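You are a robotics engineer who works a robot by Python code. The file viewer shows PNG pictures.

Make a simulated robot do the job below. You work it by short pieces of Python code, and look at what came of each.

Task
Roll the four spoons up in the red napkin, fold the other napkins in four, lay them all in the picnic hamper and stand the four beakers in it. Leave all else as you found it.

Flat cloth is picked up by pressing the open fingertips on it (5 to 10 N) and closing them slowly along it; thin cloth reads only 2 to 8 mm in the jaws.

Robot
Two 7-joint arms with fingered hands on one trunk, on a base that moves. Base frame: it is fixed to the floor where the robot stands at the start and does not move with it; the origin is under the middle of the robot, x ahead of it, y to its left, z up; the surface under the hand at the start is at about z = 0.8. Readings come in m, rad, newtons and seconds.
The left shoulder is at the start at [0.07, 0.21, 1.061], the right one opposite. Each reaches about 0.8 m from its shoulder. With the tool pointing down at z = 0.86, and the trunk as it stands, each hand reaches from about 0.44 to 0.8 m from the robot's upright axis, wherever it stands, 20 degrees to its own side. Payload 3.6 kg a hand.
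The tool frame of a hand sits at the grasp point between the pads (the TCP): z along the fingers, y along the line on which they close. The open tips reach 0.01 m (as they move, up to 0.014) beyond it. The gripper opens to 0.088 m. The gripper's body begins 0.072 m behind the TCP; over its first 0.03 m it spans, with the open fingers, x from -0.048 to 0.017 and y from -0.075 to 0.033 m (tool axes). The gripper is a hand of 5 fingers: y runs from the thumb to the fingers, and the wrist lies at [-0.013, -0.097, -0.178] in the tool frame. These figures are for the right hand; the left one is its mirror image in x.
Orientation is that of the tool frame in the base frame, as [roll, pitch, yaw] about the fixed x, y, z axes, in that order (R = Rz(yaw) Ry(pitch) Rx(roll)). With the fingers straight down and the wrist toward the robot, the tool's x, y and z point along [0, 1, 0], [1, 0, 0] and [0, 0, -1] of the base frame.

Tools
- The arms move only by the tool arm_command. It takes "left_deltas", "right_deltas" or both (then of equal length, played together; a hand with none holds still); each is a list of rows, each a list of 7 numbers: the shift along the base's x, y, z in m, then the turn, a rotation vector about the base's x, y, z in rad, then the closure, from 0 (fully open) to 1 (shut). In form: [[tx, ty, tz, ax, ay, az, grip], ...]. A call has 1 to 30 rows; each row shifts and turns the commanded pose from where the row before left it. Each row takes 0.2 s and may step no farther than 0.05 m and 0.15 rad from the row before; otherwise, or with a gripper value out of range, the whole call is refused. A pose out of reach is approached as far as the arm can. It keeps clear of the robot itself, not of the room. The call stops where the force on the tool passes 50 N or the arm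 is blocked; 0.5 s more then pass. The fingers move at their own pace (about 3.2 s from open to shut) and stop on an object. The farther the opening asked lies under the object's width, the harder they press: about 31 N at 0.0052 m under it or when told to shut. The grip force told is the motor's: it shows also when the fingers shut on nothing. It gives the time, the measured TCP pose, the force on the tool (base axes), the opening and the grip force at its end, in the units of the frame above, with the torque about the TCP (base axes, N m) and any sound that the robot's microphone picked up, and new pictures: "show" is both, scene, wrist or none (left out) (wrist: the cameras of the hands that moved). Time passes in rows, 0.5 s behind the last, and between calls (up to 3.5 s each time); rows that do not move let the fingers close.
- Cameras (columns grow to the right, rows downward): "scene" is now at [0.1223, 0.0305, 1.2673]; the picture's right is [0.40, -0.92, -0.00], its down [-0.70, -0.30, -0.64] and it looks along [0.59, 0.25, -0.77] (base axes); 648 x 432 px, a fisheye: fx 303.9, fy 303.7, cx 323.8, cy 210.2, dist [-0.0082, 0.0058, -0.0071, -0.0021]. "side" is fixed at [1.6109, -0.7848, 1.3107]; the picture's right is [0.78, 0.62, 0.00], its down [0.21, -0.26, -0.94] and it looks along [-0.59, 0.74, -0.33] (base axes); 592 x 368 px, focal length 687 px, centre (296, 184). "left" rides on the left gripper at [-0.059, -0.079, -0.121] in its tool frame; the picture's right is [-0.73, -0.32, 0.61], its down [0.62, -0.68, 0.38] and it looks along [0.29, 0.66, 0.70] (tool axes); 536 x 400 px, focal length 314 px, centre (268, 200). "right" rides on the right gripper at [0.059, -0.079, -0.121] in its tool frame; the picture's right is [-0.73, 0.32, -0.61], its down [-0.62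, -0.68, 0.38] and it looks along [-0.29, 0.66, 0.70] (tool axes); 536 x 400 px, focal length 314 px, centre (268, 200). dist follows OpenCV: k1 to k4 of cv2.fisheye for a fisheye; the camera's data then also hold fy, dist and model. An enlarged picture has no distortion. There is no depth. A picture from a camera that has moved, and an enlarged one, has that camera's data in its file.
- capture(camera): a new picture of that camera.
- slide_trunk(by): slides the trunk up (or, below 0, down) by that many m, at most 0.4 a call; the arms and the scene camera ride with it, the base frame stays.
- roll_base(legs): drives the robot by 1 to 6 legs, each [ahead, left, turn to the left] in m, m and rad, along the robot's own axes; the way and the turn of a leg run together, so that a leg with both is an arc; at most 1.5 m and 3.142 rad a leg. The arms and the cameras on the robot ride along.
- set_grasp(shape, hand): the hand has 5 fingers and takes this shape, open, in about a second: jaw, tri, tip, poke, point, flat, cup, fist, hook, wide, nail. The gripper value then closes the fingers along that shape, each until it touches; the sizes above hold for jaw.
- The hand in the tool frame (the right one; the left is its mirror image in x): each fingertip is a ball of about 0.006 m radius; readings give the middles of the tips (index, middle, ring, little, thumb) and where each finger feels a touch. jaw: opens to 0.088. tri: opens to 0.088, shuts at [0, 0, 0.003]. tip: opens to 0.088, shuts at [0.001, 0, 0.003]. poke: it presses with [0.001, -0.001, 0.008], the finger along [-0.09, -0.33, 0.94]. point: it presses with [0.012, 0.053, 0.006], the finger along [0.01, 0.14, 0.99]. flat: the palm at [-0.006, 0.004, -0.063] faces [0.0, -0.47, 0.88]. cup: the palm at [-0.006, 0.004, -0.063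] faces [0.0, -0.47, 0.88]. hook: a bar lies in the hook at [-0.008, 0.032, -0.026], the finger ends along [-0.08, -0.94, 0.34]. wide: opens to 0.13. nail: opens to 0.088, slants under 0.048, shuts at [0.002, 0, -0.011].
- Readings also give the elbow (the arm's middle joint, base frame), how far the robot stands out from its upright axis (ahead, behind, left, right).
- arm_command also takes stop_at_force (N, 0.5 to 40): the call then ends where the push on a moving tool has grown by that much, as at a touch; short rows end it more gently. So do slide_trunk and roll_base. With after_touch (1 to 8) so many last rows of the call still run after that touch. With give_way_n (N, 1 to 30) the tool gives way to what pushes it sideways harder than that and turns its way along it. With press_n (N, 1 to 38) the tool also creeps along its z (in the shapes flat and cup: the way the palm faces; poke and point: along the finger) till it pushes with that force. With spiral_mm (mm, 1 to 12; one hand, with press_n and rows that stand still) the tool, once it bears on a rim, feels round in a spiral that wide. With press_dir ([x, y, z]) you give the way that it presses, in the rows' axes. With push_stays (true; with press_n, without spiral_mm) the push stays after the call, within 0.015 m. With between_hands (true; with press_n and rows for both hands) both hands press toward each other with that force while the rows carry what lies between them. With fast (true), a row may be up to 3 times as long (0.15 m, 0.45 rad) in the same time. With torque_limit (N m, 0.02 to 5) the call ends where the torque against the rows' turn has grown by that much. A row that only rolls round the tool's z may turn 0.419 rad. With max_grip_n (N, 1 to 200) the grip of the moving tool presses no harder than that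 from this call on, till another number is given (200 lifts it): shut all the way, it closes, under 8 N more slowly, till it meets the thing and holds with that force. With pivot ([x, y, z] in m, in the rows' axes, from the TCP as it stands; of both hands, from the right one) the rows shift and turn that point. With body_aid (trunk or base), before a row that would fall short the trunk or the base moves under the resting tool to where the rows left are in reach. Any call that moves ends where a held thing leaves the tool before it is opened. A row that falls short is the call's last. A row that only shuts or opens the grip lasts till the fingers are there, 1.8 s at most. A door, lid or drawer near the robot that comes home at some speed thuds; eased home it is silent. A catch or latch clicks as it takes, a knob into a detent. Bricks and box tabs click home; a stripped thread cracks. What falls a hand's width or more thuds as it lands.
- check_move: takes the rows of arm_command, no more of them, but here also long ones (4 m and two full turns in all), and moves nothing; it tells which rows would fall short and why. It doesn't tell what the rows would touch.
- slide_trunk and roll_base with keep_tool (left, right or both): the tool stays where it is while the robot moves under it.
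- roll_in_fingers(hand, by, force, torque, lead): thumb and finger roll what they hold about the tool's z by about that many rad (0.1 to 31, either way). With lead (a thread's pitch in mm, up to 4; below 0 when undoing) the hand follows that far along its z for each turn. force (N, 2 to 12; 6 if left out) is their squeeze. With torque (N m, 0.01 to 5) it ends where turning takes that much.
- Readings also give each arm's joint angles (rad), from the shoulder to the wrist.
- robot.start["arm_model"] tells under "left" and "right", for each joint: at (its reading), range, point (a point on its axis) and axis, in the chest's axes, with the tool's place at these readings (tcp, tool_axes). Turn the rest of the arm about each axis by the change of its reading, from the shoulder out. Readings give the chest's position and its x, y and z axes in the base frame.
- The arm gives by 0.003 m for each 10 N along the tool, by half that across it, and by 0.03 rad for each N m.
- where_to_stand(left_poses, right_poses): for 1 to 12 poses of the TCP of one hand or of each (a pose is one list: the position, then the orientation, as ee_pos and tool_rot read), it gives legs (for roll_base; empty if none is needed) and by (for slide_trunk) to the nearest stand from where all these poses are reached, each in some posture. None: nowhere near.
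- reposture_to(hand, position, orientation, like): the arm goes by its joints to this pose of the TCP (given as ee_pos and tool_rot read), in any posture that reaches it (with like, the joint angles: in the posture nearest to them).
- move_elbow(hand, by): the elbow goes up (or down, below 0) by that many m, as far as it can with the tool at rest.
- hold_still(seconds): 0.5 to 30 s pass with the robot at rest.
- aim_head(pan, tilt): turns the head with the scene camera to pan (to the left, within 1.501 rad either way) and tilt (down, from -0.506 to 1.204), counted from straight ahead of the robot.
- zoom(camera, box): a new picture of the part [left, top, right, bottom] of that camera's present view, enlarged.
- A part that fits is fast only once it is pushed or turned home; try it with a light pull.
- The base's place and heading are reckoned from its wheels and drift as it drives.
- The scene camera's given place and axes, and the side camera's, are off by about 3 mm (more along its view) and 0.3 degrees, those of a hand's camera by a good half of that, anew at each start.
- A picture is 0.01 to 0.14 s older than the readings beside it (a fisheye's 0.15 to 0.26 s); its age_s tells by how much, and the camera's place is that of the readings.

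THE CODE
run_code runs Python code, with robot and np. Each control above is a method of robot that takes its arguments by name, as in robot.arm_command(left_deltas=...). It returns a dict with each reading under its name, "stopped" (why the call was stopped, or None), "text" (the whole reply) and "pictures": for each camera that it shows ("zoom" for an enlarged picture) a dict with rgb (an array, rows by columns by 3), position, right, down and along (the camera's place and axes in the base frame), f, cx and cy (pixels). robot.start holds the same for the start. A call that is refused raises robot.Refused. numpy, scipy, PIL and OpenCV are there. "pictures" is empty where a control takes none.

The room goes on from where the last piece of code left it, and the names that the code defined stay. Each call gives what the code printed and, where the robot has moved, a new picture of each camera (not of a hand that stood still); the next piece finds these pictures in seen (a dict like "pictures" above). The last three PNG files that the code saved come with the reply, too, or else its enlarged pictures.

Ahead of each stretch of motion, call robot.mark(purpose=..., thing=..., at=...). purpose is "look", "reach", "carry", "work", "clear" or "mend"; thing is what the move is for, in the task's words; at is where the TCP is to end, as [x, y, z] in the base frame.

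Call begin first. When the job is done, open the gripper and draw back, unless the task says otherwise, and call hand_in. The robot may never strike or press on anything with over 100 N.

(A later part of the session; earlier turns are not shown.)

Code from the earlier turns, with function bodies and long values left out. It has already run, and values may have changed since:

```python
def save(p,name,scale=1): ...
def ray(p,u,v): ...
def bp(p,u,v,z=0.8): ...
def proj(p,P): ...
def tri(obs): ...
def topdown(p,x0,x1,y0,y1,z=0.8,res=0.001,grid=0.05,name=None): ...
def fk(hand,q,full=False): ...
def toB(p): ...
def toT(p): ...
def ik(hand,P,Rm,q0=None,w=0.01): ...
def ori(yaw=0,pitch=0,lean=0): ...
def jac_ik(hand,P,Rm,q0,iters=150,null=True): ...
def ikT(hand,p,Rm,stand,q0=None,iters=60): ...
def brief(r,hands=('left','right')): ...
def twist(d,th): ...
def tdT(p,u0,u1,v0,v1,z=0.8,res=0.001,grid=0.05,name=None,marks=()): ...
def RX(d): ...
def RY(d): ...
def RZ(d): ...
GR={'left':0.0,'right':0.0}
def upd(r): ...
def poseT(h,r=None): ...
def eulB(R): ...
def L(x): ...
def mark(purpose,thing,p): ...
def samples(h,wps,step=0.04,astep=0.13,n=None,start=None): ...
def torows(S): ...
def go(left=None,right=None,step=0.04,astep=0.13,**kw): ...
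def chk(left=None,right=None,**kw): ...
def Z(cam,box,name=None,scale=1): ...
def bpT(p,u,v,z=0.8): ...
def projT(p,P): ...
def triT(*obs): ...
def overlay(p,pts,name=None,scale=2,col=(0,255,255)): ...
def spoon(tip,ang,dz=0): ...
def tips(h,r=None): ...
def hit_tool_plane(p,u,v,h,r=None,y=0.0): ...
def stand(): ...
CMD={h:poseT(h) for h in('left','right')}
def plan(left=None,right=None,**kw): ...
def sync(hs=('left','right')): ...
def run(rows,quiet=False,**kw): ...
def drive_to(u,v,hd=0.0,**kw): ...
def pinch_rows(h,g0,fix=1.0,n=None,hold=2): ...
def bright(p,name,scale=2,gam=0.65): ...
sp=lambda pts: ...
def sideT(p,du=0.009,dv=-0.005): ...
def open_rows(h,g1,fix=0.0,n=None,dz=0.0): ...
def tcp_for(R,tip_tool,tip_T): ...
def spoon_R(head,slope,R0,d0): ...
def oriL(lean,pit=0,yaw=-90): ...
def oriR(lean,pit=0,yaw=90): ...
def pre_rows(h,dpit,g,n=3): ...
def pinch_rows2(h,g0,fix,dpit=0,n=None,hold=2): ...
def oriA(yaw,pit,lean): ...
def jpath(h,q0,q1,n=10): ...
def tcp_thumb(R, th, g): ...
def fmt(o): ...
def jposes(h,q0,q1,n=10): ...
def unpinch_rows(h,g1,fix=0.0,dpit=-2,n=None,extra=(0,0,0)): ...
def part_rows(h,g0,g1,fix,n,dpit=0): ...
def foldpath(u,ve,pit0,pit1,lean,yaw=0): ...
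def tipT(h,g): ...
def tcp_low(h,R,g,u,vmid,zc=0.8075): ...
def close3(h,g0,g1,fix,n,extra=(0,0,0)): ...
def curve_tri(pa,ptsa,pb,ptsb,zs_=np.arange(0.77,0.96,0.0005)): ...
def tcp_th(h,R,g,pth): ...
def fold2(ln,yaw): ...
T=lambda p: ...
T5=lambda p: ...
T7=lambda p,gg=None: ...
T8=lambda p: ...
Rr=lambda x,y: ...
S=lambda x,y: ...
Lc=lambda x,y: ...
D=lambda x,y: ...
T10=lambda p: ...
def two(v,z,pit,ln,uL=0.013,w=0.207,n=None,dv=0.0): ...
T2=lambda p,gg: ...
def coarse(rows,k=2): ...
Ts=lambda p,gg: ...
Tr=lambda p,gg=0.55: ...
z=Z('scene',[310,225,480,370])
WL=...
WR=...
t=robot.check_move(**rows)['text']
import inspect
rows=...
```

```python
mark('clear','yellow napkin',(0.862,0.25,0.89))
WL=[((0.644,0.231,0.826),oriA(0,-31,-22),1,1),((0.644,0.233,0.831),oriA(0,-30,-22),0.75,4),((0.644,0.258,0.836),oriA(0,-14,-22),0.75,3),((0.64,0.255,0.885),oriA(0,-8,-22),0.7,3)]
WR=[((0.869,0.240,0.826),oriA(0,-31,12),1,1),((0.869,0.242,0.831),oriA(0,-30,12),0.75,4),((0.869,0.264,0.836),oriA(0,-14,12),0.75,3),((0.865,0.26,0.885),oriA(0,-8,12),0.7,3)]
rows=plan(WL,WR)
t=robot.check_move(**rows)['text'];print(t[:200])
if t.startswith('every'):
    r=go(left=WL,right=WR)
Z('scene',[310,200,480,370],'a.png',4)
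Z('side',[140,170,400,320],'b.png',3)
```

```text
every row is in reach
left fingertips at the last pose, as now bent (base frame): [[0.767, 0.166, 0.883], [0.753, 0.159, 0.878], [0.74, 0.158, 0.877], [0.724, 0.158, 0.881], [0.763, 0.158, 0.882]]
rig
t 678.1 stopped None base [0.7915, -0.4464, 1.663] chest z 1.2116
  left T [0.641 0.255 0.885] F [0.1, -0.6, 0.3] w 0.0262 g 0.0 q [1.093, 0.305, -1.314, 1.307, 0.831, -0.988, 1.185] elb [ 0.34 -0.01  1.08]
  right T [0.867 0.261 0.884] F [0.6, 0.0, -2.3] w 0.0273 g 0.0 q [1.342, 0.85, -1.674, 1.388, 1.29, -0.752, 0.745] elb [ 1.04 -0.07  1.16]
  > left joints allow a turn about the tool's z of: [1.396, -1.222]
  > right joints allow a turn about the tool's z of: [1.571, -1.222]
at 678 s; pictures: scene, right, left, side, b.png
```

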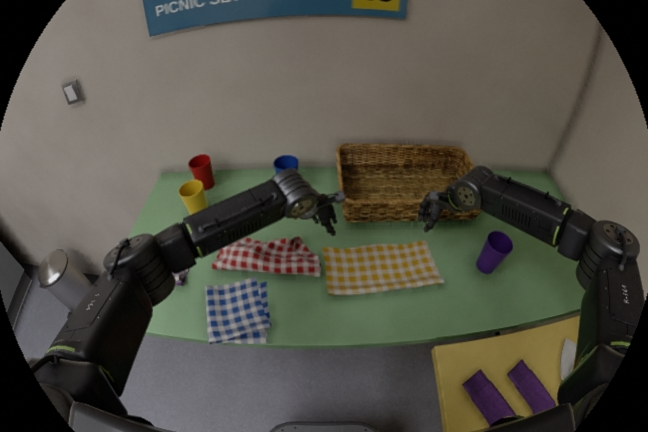

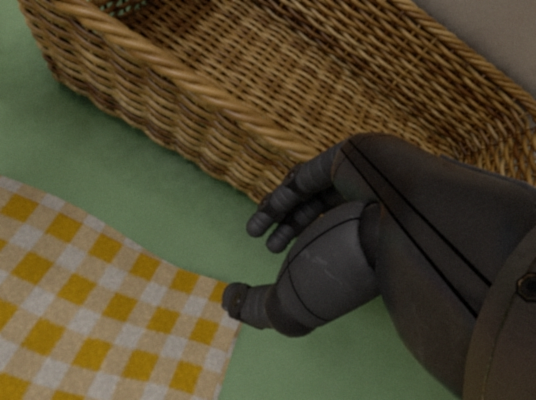

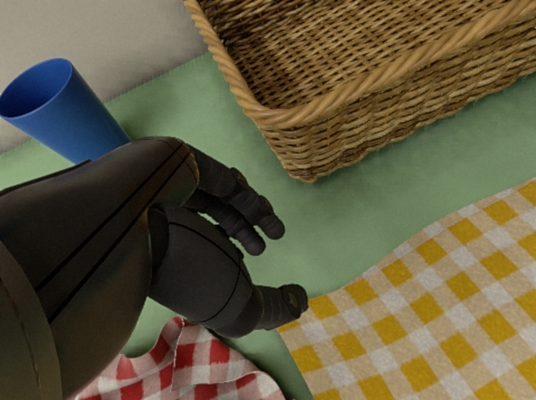

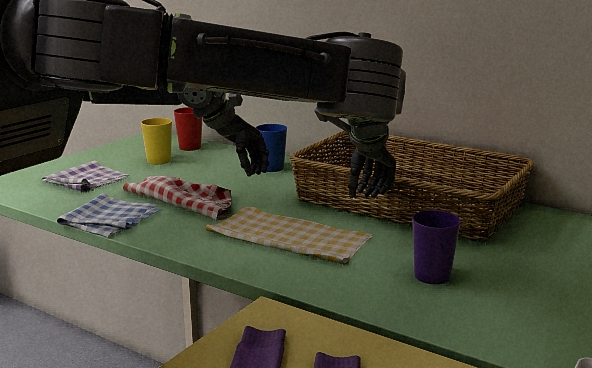

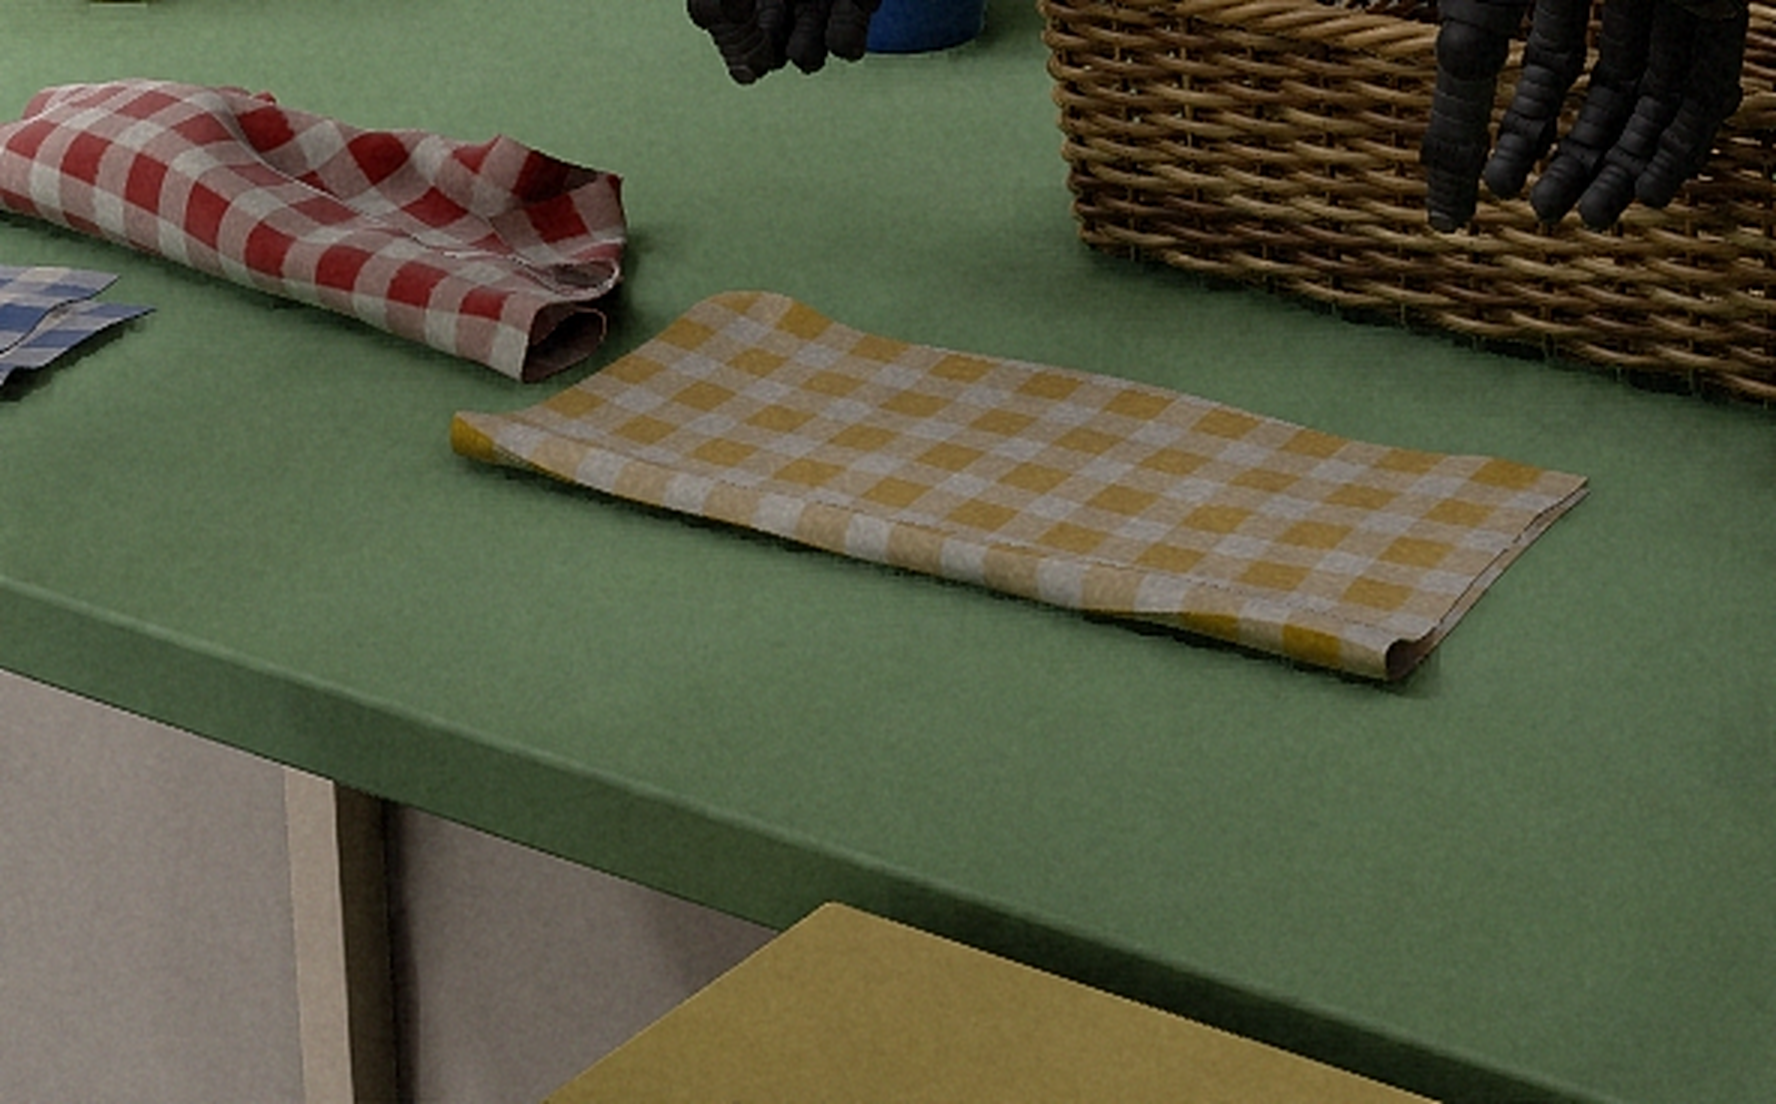

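```python
p=Z('scene',[300,215,480,365],'a.png',2)
tdT(p,0.52,1.0,-0.05,0.32,z=0.803,res=0.0005,grid=0.05,name='b.png')
import inspect
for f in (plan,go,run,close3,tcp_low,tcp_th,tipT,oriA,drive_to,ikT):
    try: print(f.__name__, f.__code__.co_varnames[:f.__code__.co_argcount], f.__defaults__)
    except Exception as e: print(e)
```

```text
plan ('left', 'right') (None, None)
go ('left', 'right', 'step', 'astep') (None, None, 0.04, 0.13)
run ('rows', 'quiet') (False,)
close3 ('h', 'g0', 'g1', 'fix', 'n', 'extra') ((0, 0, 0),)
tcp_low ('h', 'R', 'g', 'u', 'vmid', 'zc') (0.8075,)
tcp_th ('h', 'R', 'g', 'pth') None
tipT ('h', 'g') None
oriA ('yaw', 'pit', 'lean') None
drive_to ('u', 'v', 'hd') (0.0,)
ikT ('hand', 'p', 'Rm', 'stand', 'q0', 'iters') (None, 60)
at 678 s; pictures: a.png, b.png
```

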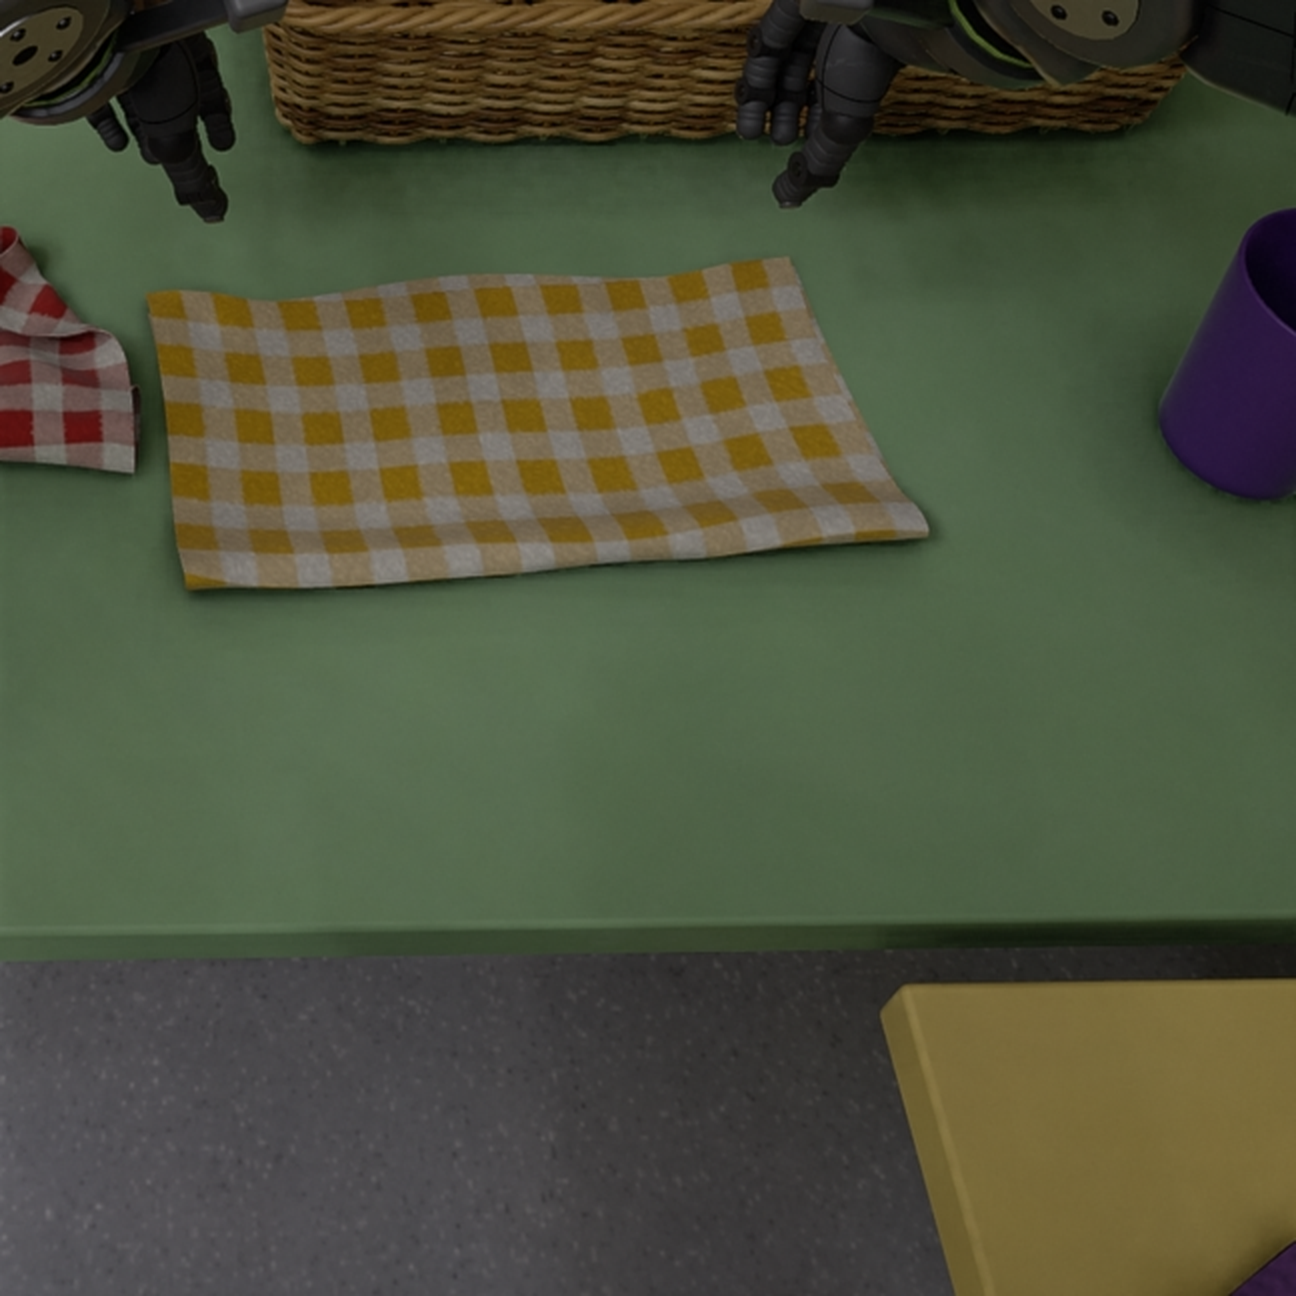

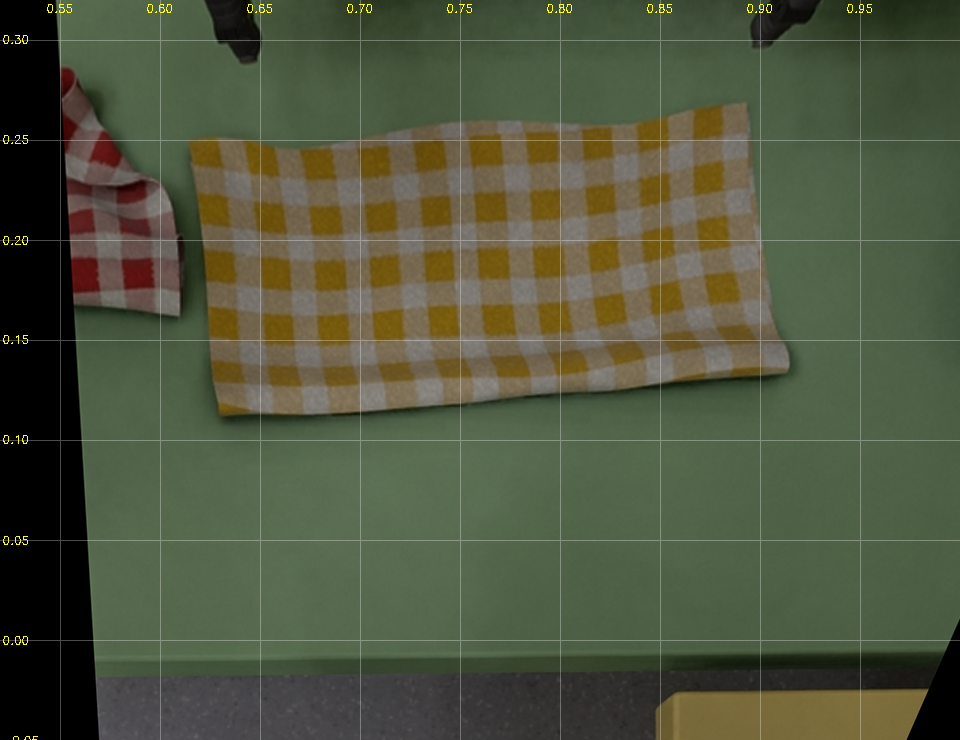

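```python
print(tipT('right',0.17).round(4))
c0=np.array([0.762,0.189])
path=[((0.762,0.189),0),((0.783,0.168),18),((0.787,0.148),38),((0.772,0.137),58),((0.745,0.130),78),((0.722,0.127),94)]
y0=88
q=None
for c,a in path:
    R=oriA(y0-a,0,0)
    res=ikT('right',np.array([c[0],c[1],0.812]),R,stand(),q)
    q=res[0]; print(a,fmt(*res) if False else res)
```

```text
[[ 0.005  0.042  0.003]
 [-0.009  0.042  0.003]
 [-0.023  0.042  0.   ]
 [-0.036  0.042 -0.012]
 [ 0.    -0.043  0.002]]
0 (array([ 1.134,  0.638, -1.569,  1.191,  1.996, -0.905, -1.28 ]), np.float64(0.0), np.float64(0.0), np.float64(0.51), array([ 0.987, -0.041,  1.1  ]))
18 (array([ 1.138,  0.815, -1.644,  1.467,  1.804, -0.64 , -0.831]), np.float64(0.0), np.float64(0.0), np.float64(0.77), array([ 1.031, -0.07 ,  1.113]))
38 (array([ 1.136,  0.916, -1.708,  1.704,  1.203, -0.496,  0.023]), np.float64(0.0), np.float64(0.0), np.float64(0.81), array([ 1.054, -0.091,  1.12 ]))
58 (array([ 0.979,  0.905, -1.557,  1.856,  0.622, -0.723,  0.768]), np.float64(0.0), np.float64(0.0), np.float64(0.66), array([ 1.051, -0.103,  1.094]))
78 (array([ 1.008,  0.789, -1.633,  1.923,  0.373, -1.039,  1.316]), np.float64(0.0), np.float64(0.0), np.float64(0.37), array([ 1.025, -0.08 ,  1.084]))
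94 (array([ 1.342,  0.573, -2.057,  1.905,  0.444, -1.198,  1.896]), np.float64(0.0), np.float64(0.0), np.float64(0.22), array([ 0.973, -0.018,  1.137]))
at 678 s; pictures: none, as the robot has not moved
```

```python
mark('reach','yellow napkin',(0.762,0.189,0.812))
WR=[((0.80,0.21,0.875),oriA(55,-3,5),0.35,8),((0.762,0.187,0.83),oriA(90,0,0),0.17,5)]
WL=[((0.52,0.15,0.92),oriA(5,0,-18),0.5,7),((0.42,0.08,0.92),oriA(10,5,-12),0.3,6)]
rows=plan(WL,WR)
t=robot.check_move(**rows)['text'];print(t[:200])
if t.startswith('every'):
    r=go(left=WL,right=WR)
    r=go(right=[((0.762,0.187,0.8125),None,None,3)],stop_at_force=4)
Z('side',[140,170,400,320],'b.png',3)
```

```text
every row is in reach
left fingertips at the last pose, as now bent (base frame): [[0.558, -0.013, 0.92], [0.544, -0.016, 0.917], [0.531, -0.02, 0.917], [0.516, -0.022, 0.925], [0.563, -0.052, 0.917]]
t 682.0 stopped None base [0.7915, -0.4464, 1.663] chest z 1.2117
  left T [0.42 0.08 0.92] F [1.3, -0.3, -0.1] w 0.0608 g 0.2 q [0.866, 1.187, -1.33, 2.391, 0.358, -1.199, 1.613] elb [ 0.13 -0.17  1.13]
  right T [0.764 0.188 0.83 ] F [0.3, -0.1, -0.7] w 0.0721 g 0.1 q [1.131, 0.658, -1.497, 1.223, 1.955, -0.977, -1.272] elb [ 0.99 -0.05  1.1 ]
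  > left joints allow a turn about the tool's z of: [0.873, -0.175]
  > right joints allow a turn about the tool's z of: [0.524, -0.698]
t 683.3 stopped None base [0.7915, -0.4464, 1.663] chest z 1.2117
  right T [0.764 0.188 0.812] F [0.1, 0.2, -0.8] w 0.0721 g 0.1 q [1.098, 0.634, -1.489, 1.173, 1.955, -0.969, -1.312] elb [ 0.99 -0.05  1.09]
  > right joints allow a turn about the tool's z of: [0.524, -0.698]
at 683 s; pictures: scene, right, left, side, b.png
```

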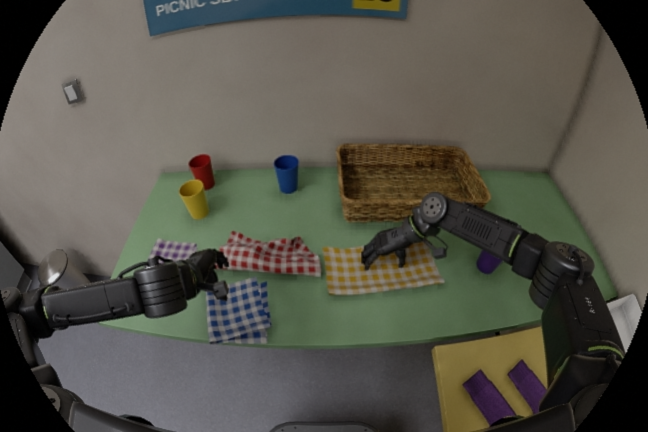

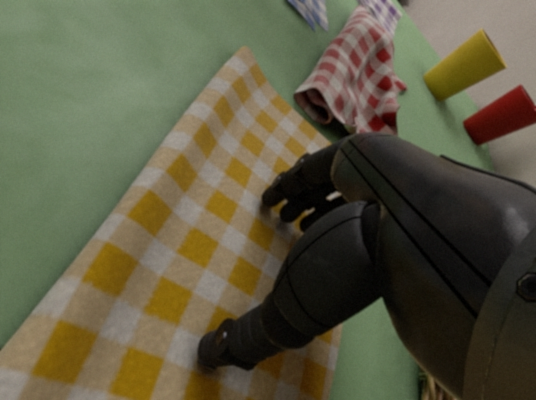

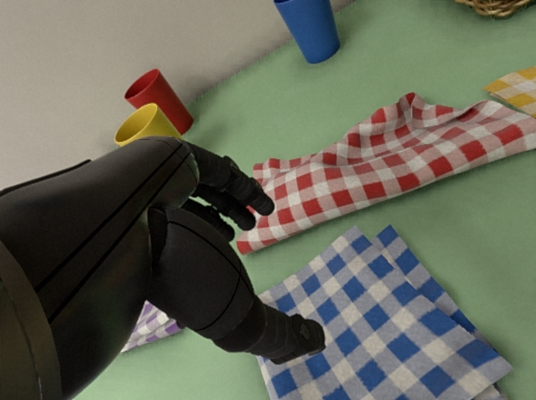

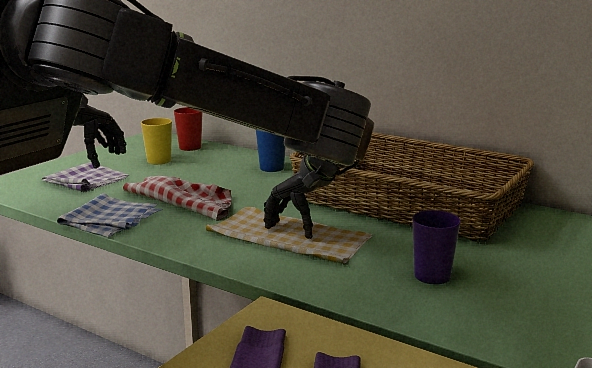

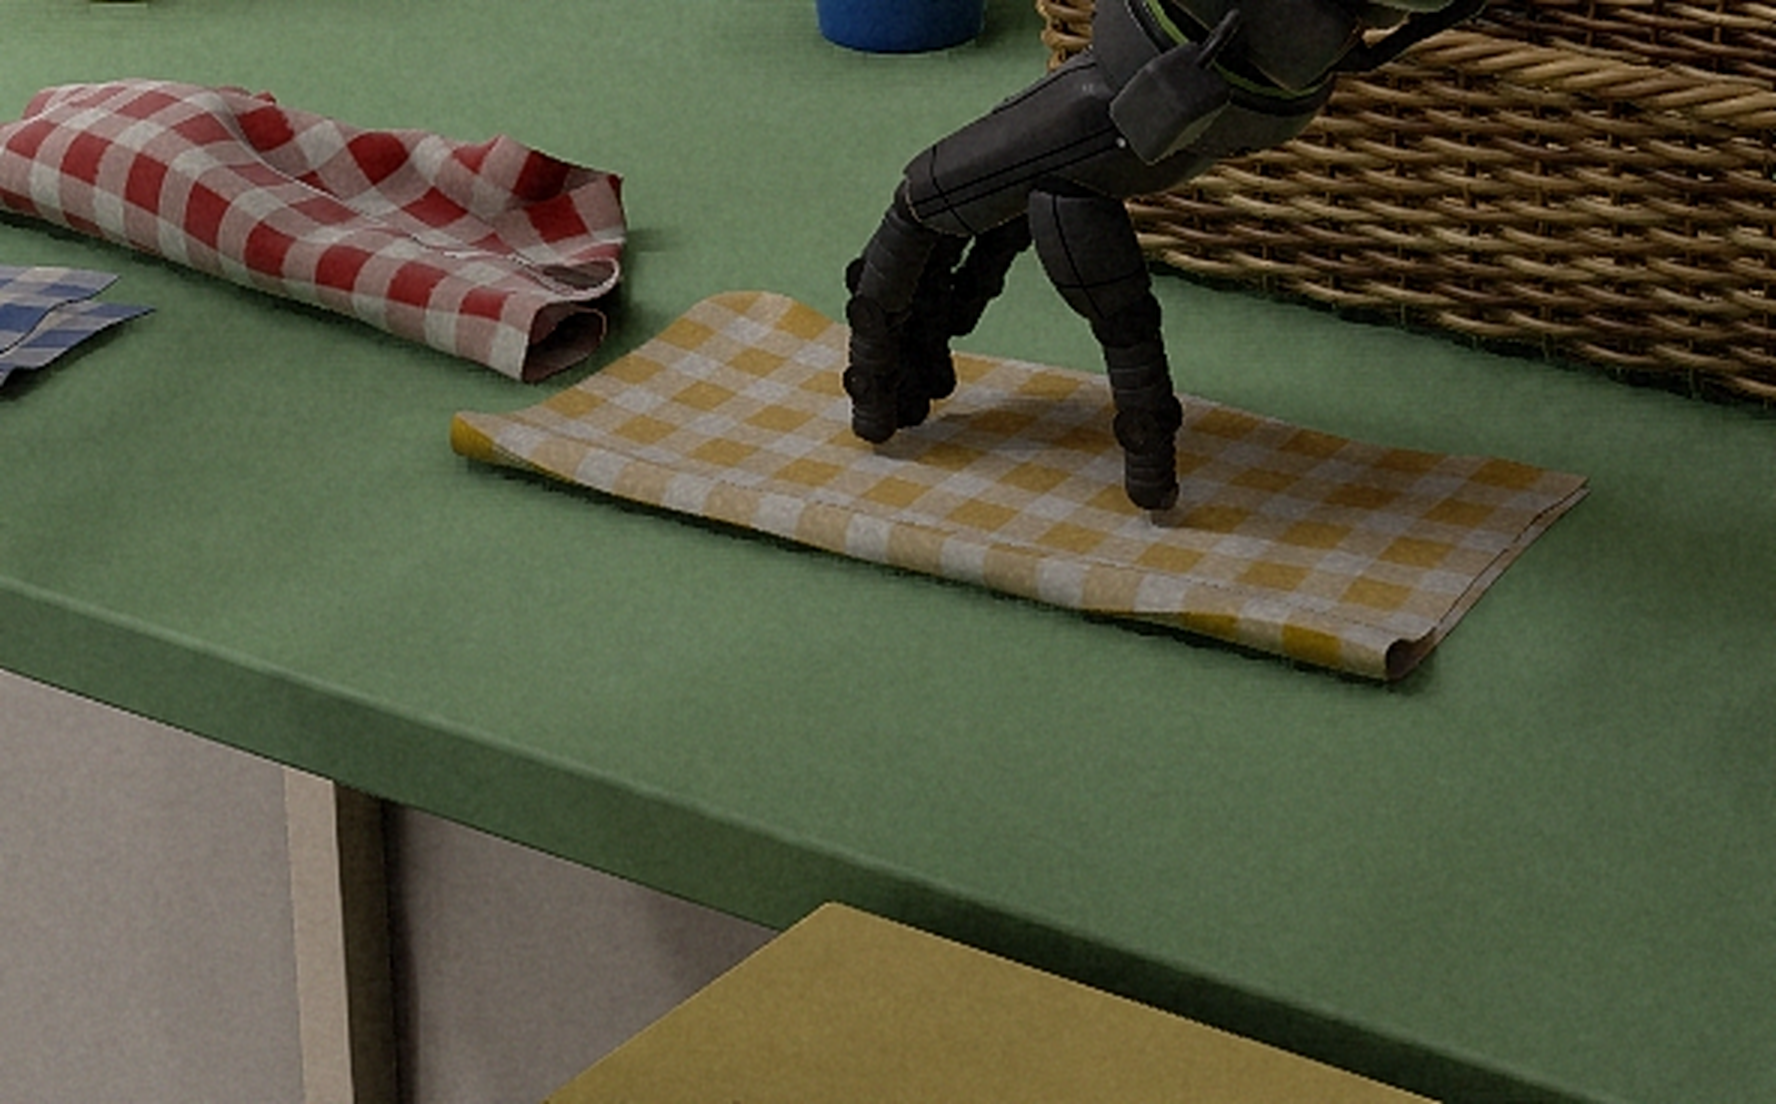

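```python
mark('work','yellow napkin',(0.772,0.137,0.811))
z=0.811
W=[((0.762,0.187,z),oriA(90,-1.5,0),None,4)]
for c,a in path[1:4]:
    W.append(((c[0],c[1]-0.002,z),oriA(90-a,-1.5,0),None,5))
r=go(right=W,press_n=4)
sync()
p=Z('scene',[300,215,480,365],'a.png',2)
tdT(p,0.52,1.0,-0.05,0.32,z=0.803,res=0.0005,grid=0.05,name='b.png')
Z('side',[140,170,400,320],'a.png',2)
```

```text
t 687.7 stopped None base [0.7915, -0.4464, 1.663] chest z 1.2117
  right T [0.774 0.136 0.811] F [1.5, 0.9, 4.6] w 0.0718 g 0.0 q [0.941, 0.902, -1.491, 1.836, 0.7, -0.737, 0.641] elb [ 1.05 -0.11  1.09]
  > right joints allow a turn about the tool's z of: [0.873, -0.349]
at 688 s; pictures: scene, right, side, b.png, a.png
```

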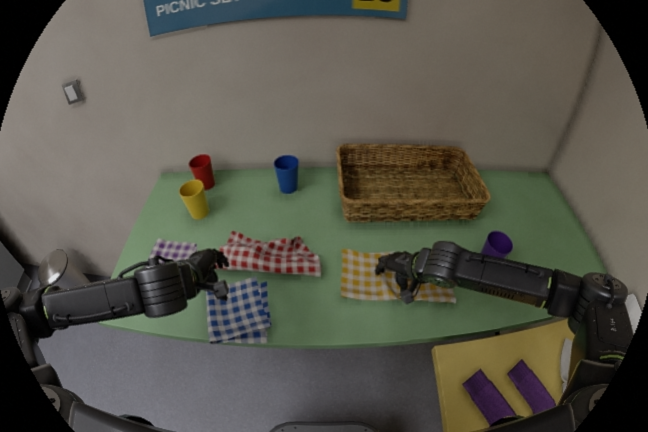

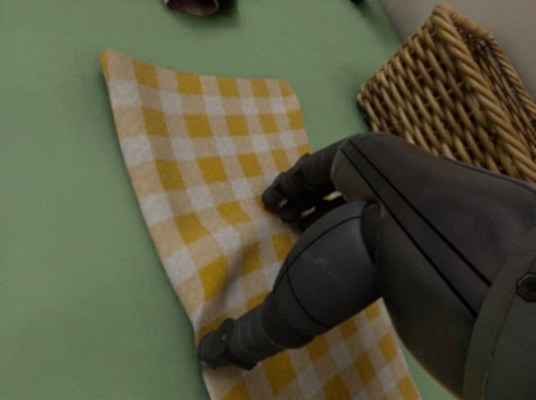

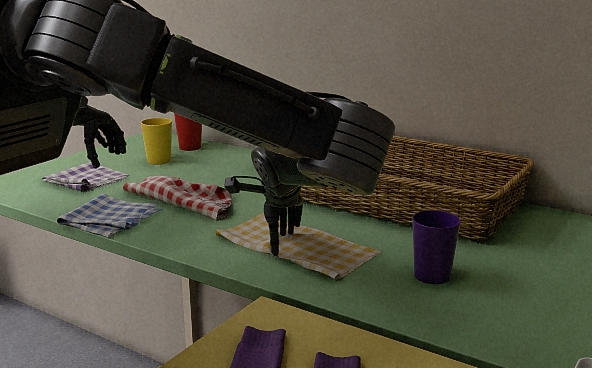

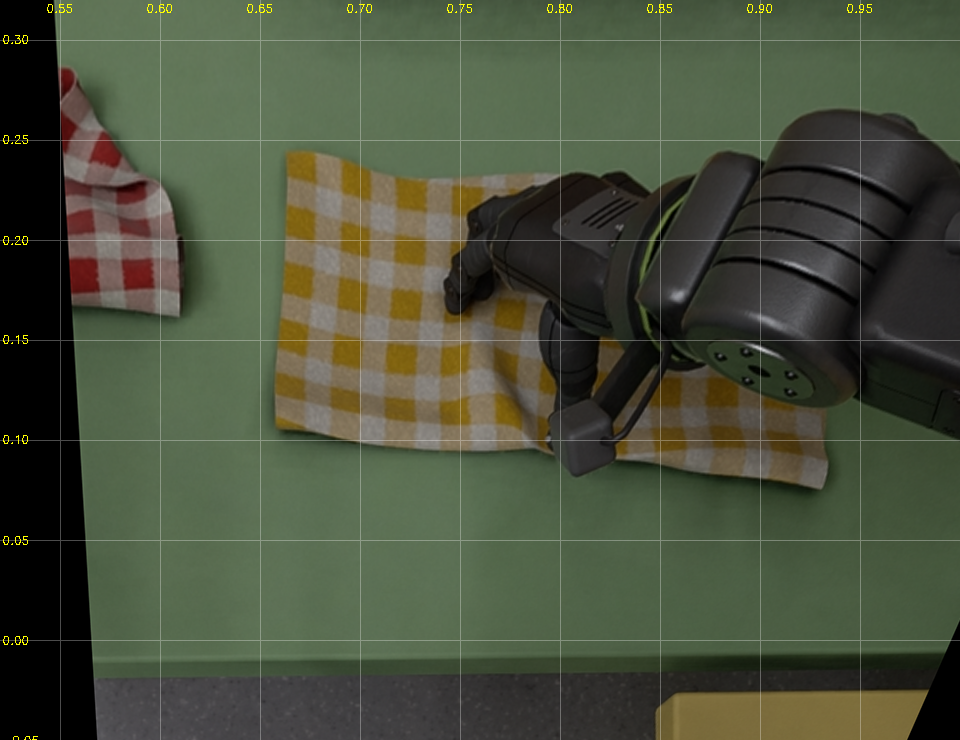

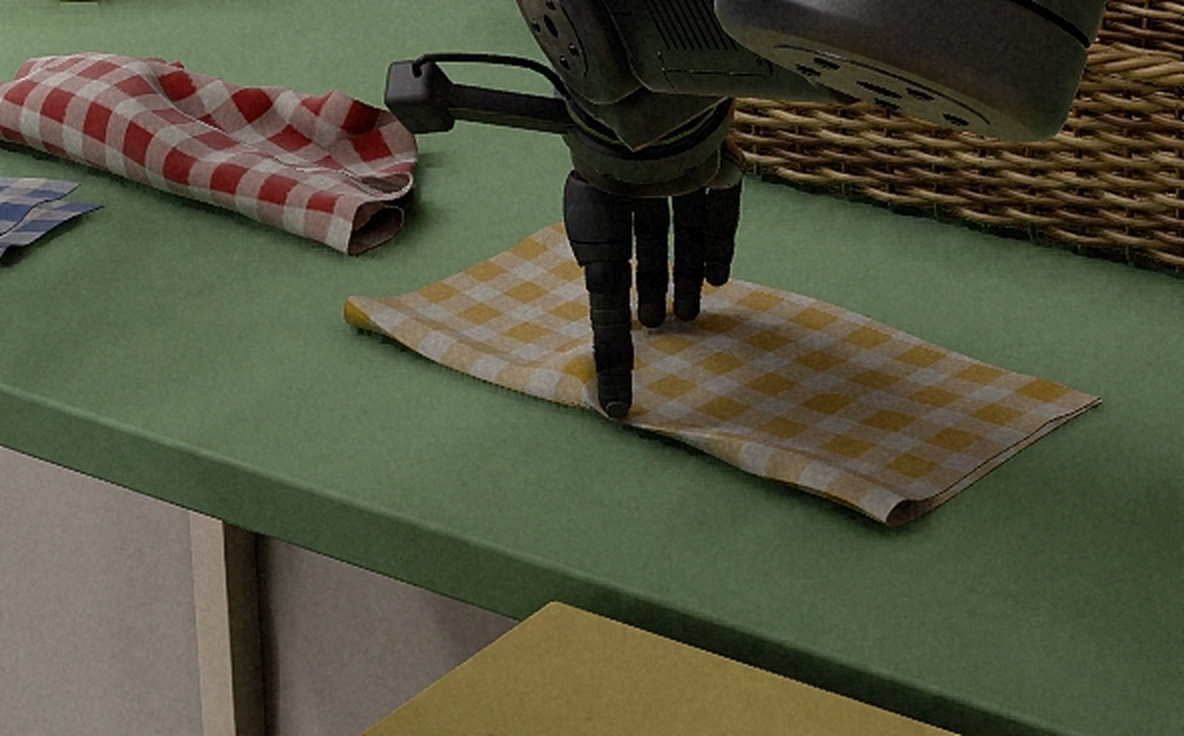

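```python
print(r['text'][:2500])
print(tips('right'))
```

```text
time_s: 687.7
left_ee_pos: [0.5578, -0.033, 0.9208]
left_tool_rot: [3.052, 0.207, -2.893]
left_contact_force: [1.2, -0.3, -0.2]
left_moment: [0.05, 0.16, 0.11]
left_gripper_width: 0.0608
left_grasp_force: 0.0
left_shape: jaw
left_fingertips: [[-0.0057, 0.0355, 0.0032], [0.0092, 0.0379, 0.0026], [0.0237, 0.0367, 0.0005], [0.0361, 0.0377, -0.011], [-0.0004, -0.0362, 0.0018]]
left_joint angles: [0.866, 1.185, -1.33, 2.389, 0.36, -1.199, 1.611]
left_elbow: [0.294, -0.308, 1.125]
right_ee_pos: [0.904, 0.0556, 0.8108]
right_tool_rot: [-3.119, 0.002, -2.489]
right_contact_force: [1.5, 0.9, 4.6]
right_moment: [0.22, 0.16, -0.02]
right_gripper_width: 0.0718
right_grasp_force: 0.0
right_shape: jaw
right_fingertips: [[0.0059, 0.0423, 0.0028], [-0.0096, 0.0406, 0.0029], [-0.0224, 0.0418, 0.0017], [-0.0368, 0.043, -0.0138], [-0.0003, -0.0433, 0.0023]]
right_joint angles: [0.941, 0.902, -1.491, 1.836, 0.7, -0.737, 0.641]
right_elbow: [1.202, -0.164, 1.088]
right joints allow a turn about the tool's z of: [0.873, -0.349]
trunk travel left (down, up): [-0.748, 0.192]
robot x, y, heading: [0.7915, -0.4464, 1.663]
stands out: [0.55, 0.27, 0.55, 0.5]
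chest position: [0.792, -0.4435, 1.2117]
chest axes: [[-0.0914, 0.9958, -0.0018], [-0.9958, -0.0914, -0.0002], [-0.0004, 0.0017, 1.0]]
head pan, tilt: [0.0, 0.799]
[[0.746 0.169 0.807]
 [0.76  0.176 0.807]
 [0.771 0.183 0.808]
 [0.782 0.192 0.824]
 [0.797 0.1   0.809]]
at 688 s; pictures: none, as the robot has not moved
```

```python
mark('mend','yellow napkin',(0.798,0.156,0.811))
W=[((0.776,0.138,0.828),oriA(34,0,0),None,2),((0.798,0.156,0.822),oriA(88,0.8,0),None,7),((0.798,0.156,0.813),oriA(88,0.8,0),None,2)]
r=go(right=W)
m0=np.array(r['right_moment']);print(m0,r['right_contact_force'])
r=go(right=[(None,None,None,4)],press_n=5)
sync()
print(np.array(r['right_moment'])-m0,r['right_contact_force']);print(tips('right'))
print([l for l in r['text'].split('\n') if 'touch' in l])
```

```text
t 690.4 stopped None base [0.7915, -0.4464, 1.663] chest z 1.2119
  right T [0.797 0.155 0.811] F [0.0, 0.1, -0.8] w 0.0721 g 0.1 q [1.066, 0.794, -1.504, 1.351, 1.957, -0.906, -1.279] elb [ 1.03 -0.08  1.1 ]
  > right joints allow a turn about the tool's z of: [0.524, -1.047]
[-0.01  0.03  0.01] [0.0, 0.1, -0.8]
t 691.6 stopped None base [0.7915, -0.4464, 1.663] chest z 1.212
  right T [0.797 0.156 0.809] F [0.1, 0.2, 6.7] w 0.0718 g 0.0 q [1.061, 0.791, -1.501, 1.342, 1.957, -0.904, -1.286] elb [ 1.02 -0.08  1.1 ]
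  > right joints allow a turn about the tool's z of: [0.524, -1.047]
[ 0.02  0.04 -0.03] [0.1, 0.2, 6.7]
[[0.755 0.151 0.807]
 [0.756 0.166 0.807]
 [0.756 0.179 0.808]
 [0.756 0.194 0.823]
 [0.841 0.154 0.807]]
[]
at 692 s; pictures: scene, right, side
```

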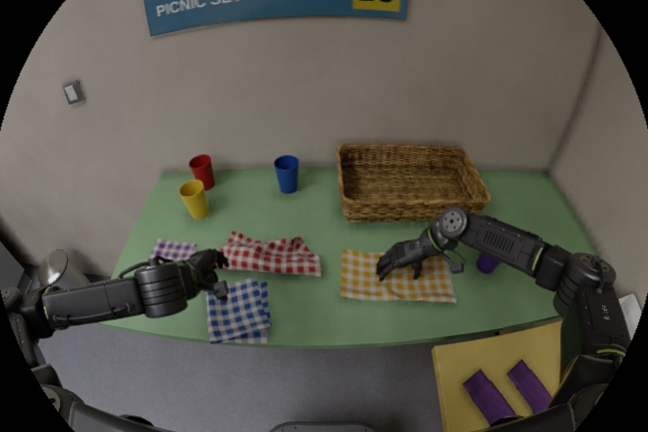

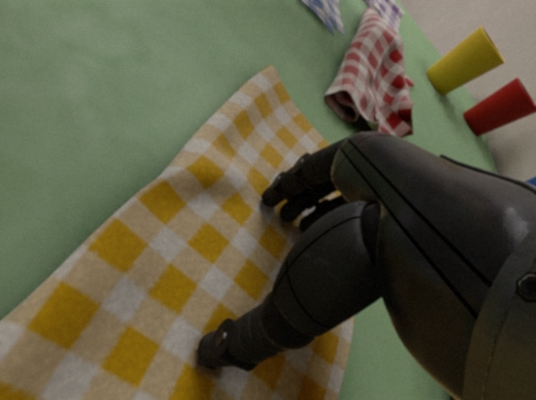

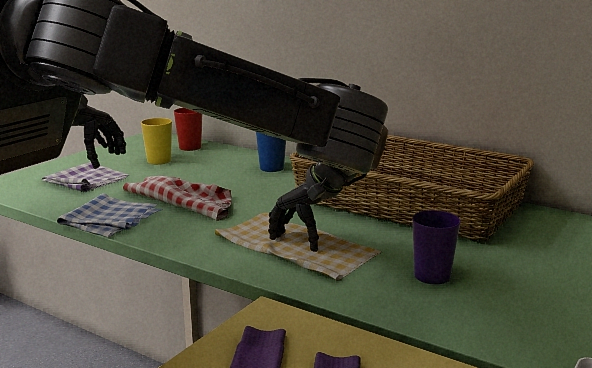

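```python
mark('work','yellow napkin',(0.765,0.131,0.809))
z=CMD['right'][0][2]
W=[((0.79,0.141,z),oriA(88-25,0.8,0),None,5),((0.766,0.131,z),oriA(88-48,0.8,0),None,5)]
r=go(right=W,press_n=6)
sync()
print(np.array(r['right_moment'])-m0,r['right_contact_force'])
p=Z('scene',[300,215,480,365],'a.png',2)
tdT(p,0.52,1.0,-0.05,0.32,z=0.803,res=0.0005,grid=0.05,name='b.png')
Z('side',[140,170,400,320],'a.png',2)
```

```text
t 694.3 stopped None base [0.7915, -0.4464, 1.663] chest z 1.2119
  right T [0.767 0.131 0.809] F [1.3, -0.3, 4.4] w 0.0667 g 0.8 q [0.946, 0.913, -1.511, 1.827, 0.78, -0.639, 0.463] elb [ 1.05 -0.11  1.09]
  > right joints allow a turn about the tool's z of: [1.047, -0.349]
[ 0.11  0.05 -0.01] [1.3, -0.3, 4.4]
at 694 s; pictures: scene, right, side, b.png, a.png
```

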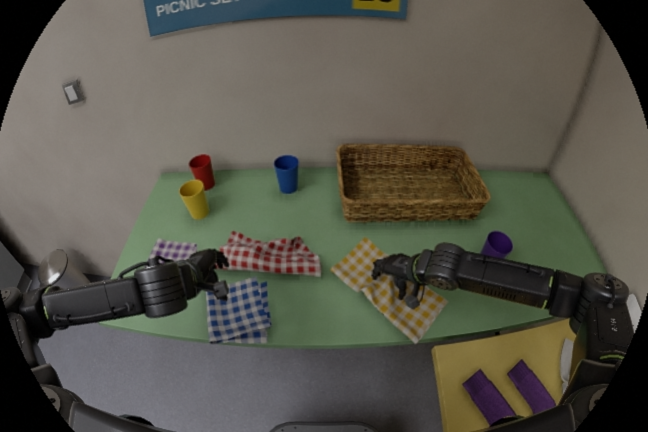

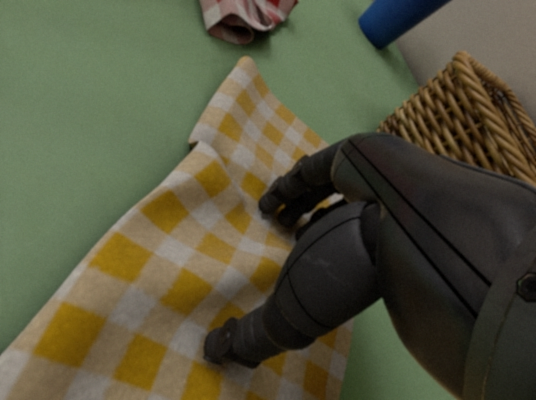

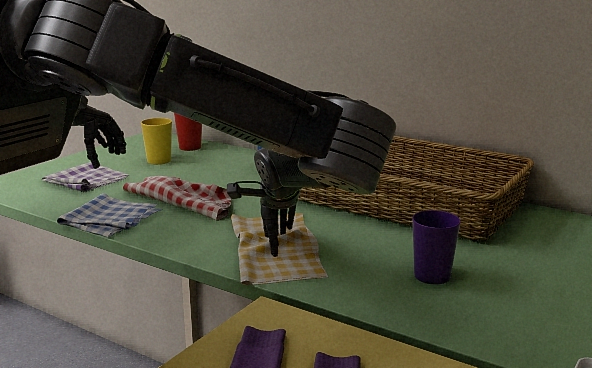

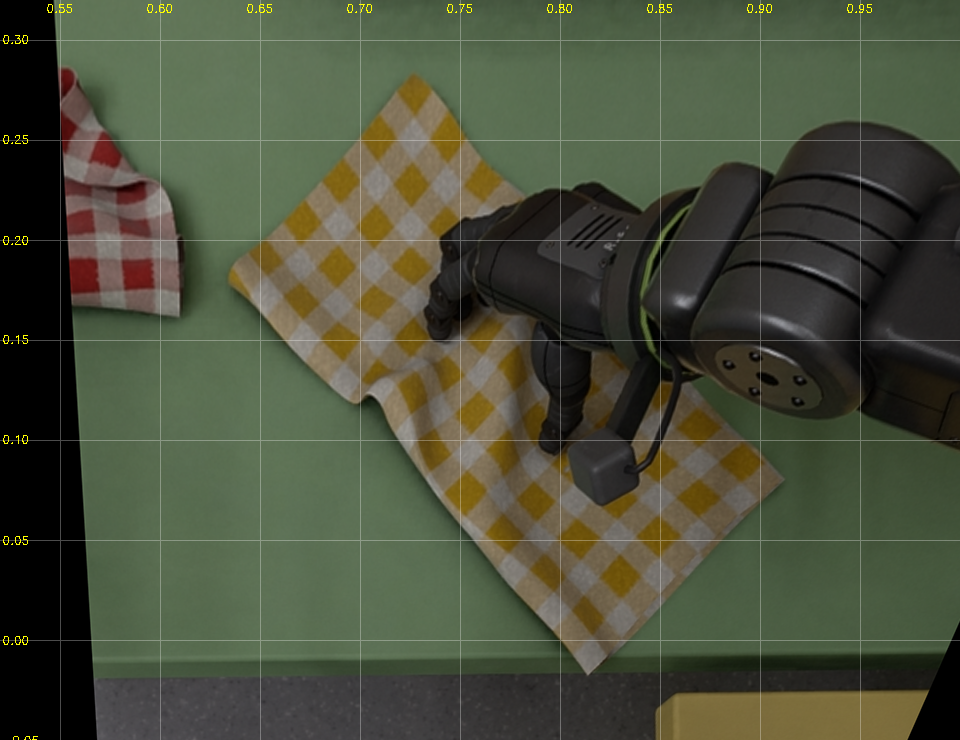

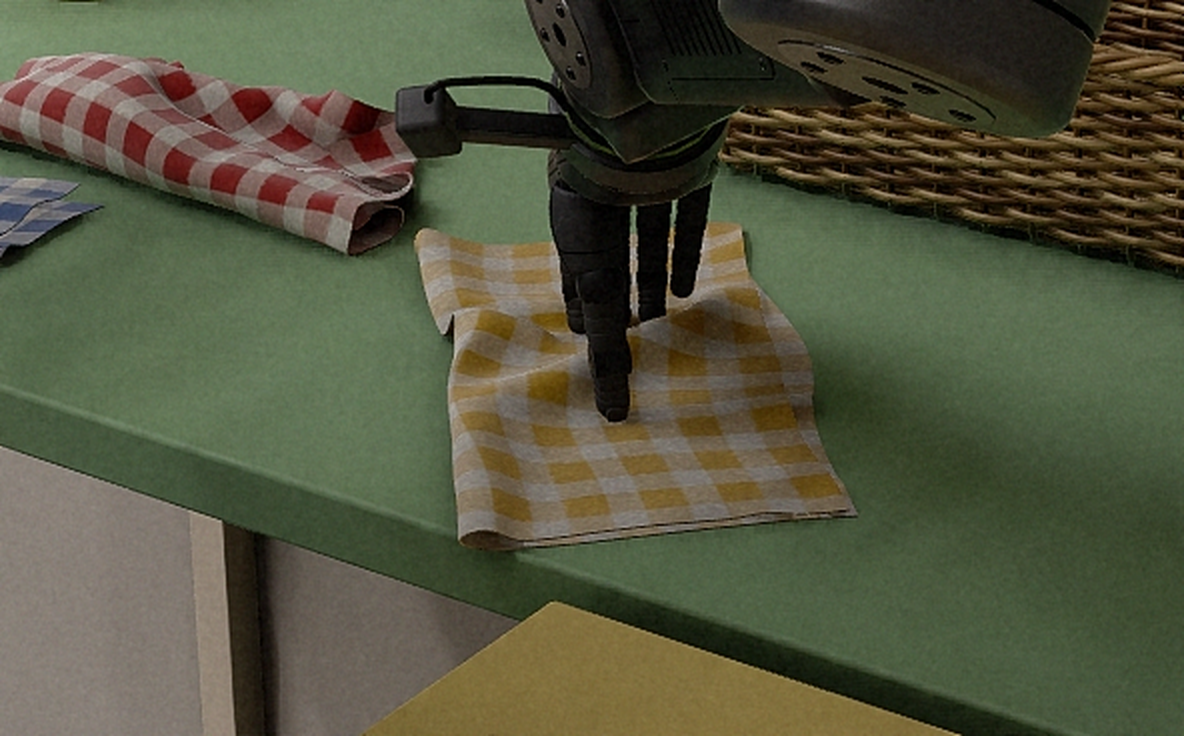

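```python
mark('work','yellow napkin',(0.725,0.121,0.809))
z=CMD['right'][0][2]
W=[((0.745,0.129,z),oriA(18,0.8,0),0.12,5),((0.725,0.122,z),oriA(-4,0.8,0),0.08,5)]
rows=plan(None,W);t=robot.check_move(**rows)['text'];print(t[:150])
r=go(right=W,press_n=5)
sync()
print(np.array(r['right_moment'])-m0,r['right_contact_force'])
p=Z('scene',[300,215,480,365],'a.png',2)
tdT(p,0.52,1.0,-0.08,0.32,z=0.803,res=0.0005,grid=0.05,name='b.png')
Z('side',[140,170,400,320],'a.png',2)
```

```text
every row is in reach
right fingertips at the last pose, as now bent (base frame): [[0.851, 0.074, 0.804], [0.866, 0.075, 0.805], [0.879, 0.07, 0.808]
t 697.1 stopped None base [0.7915, -0.4464, 1.663] chest z 1.2119
  right T [0.725 0.122 0.809] F [1.0, 0.4, 4.2] w 0.0751 g 0.0 q [0.684, 0.651, -1.272, 1.925, 0.195, -1.346, 1.333] elb [ 0.99 -0.11  1.01]
  > right joints allow a turn about the tool's z of: [0.0, -3.84]
[-0.1  -0.04  0.02] [1.0, 0.4, 4.2]
at 698 s; pictures: scene, right, side, b.png, a.png
```

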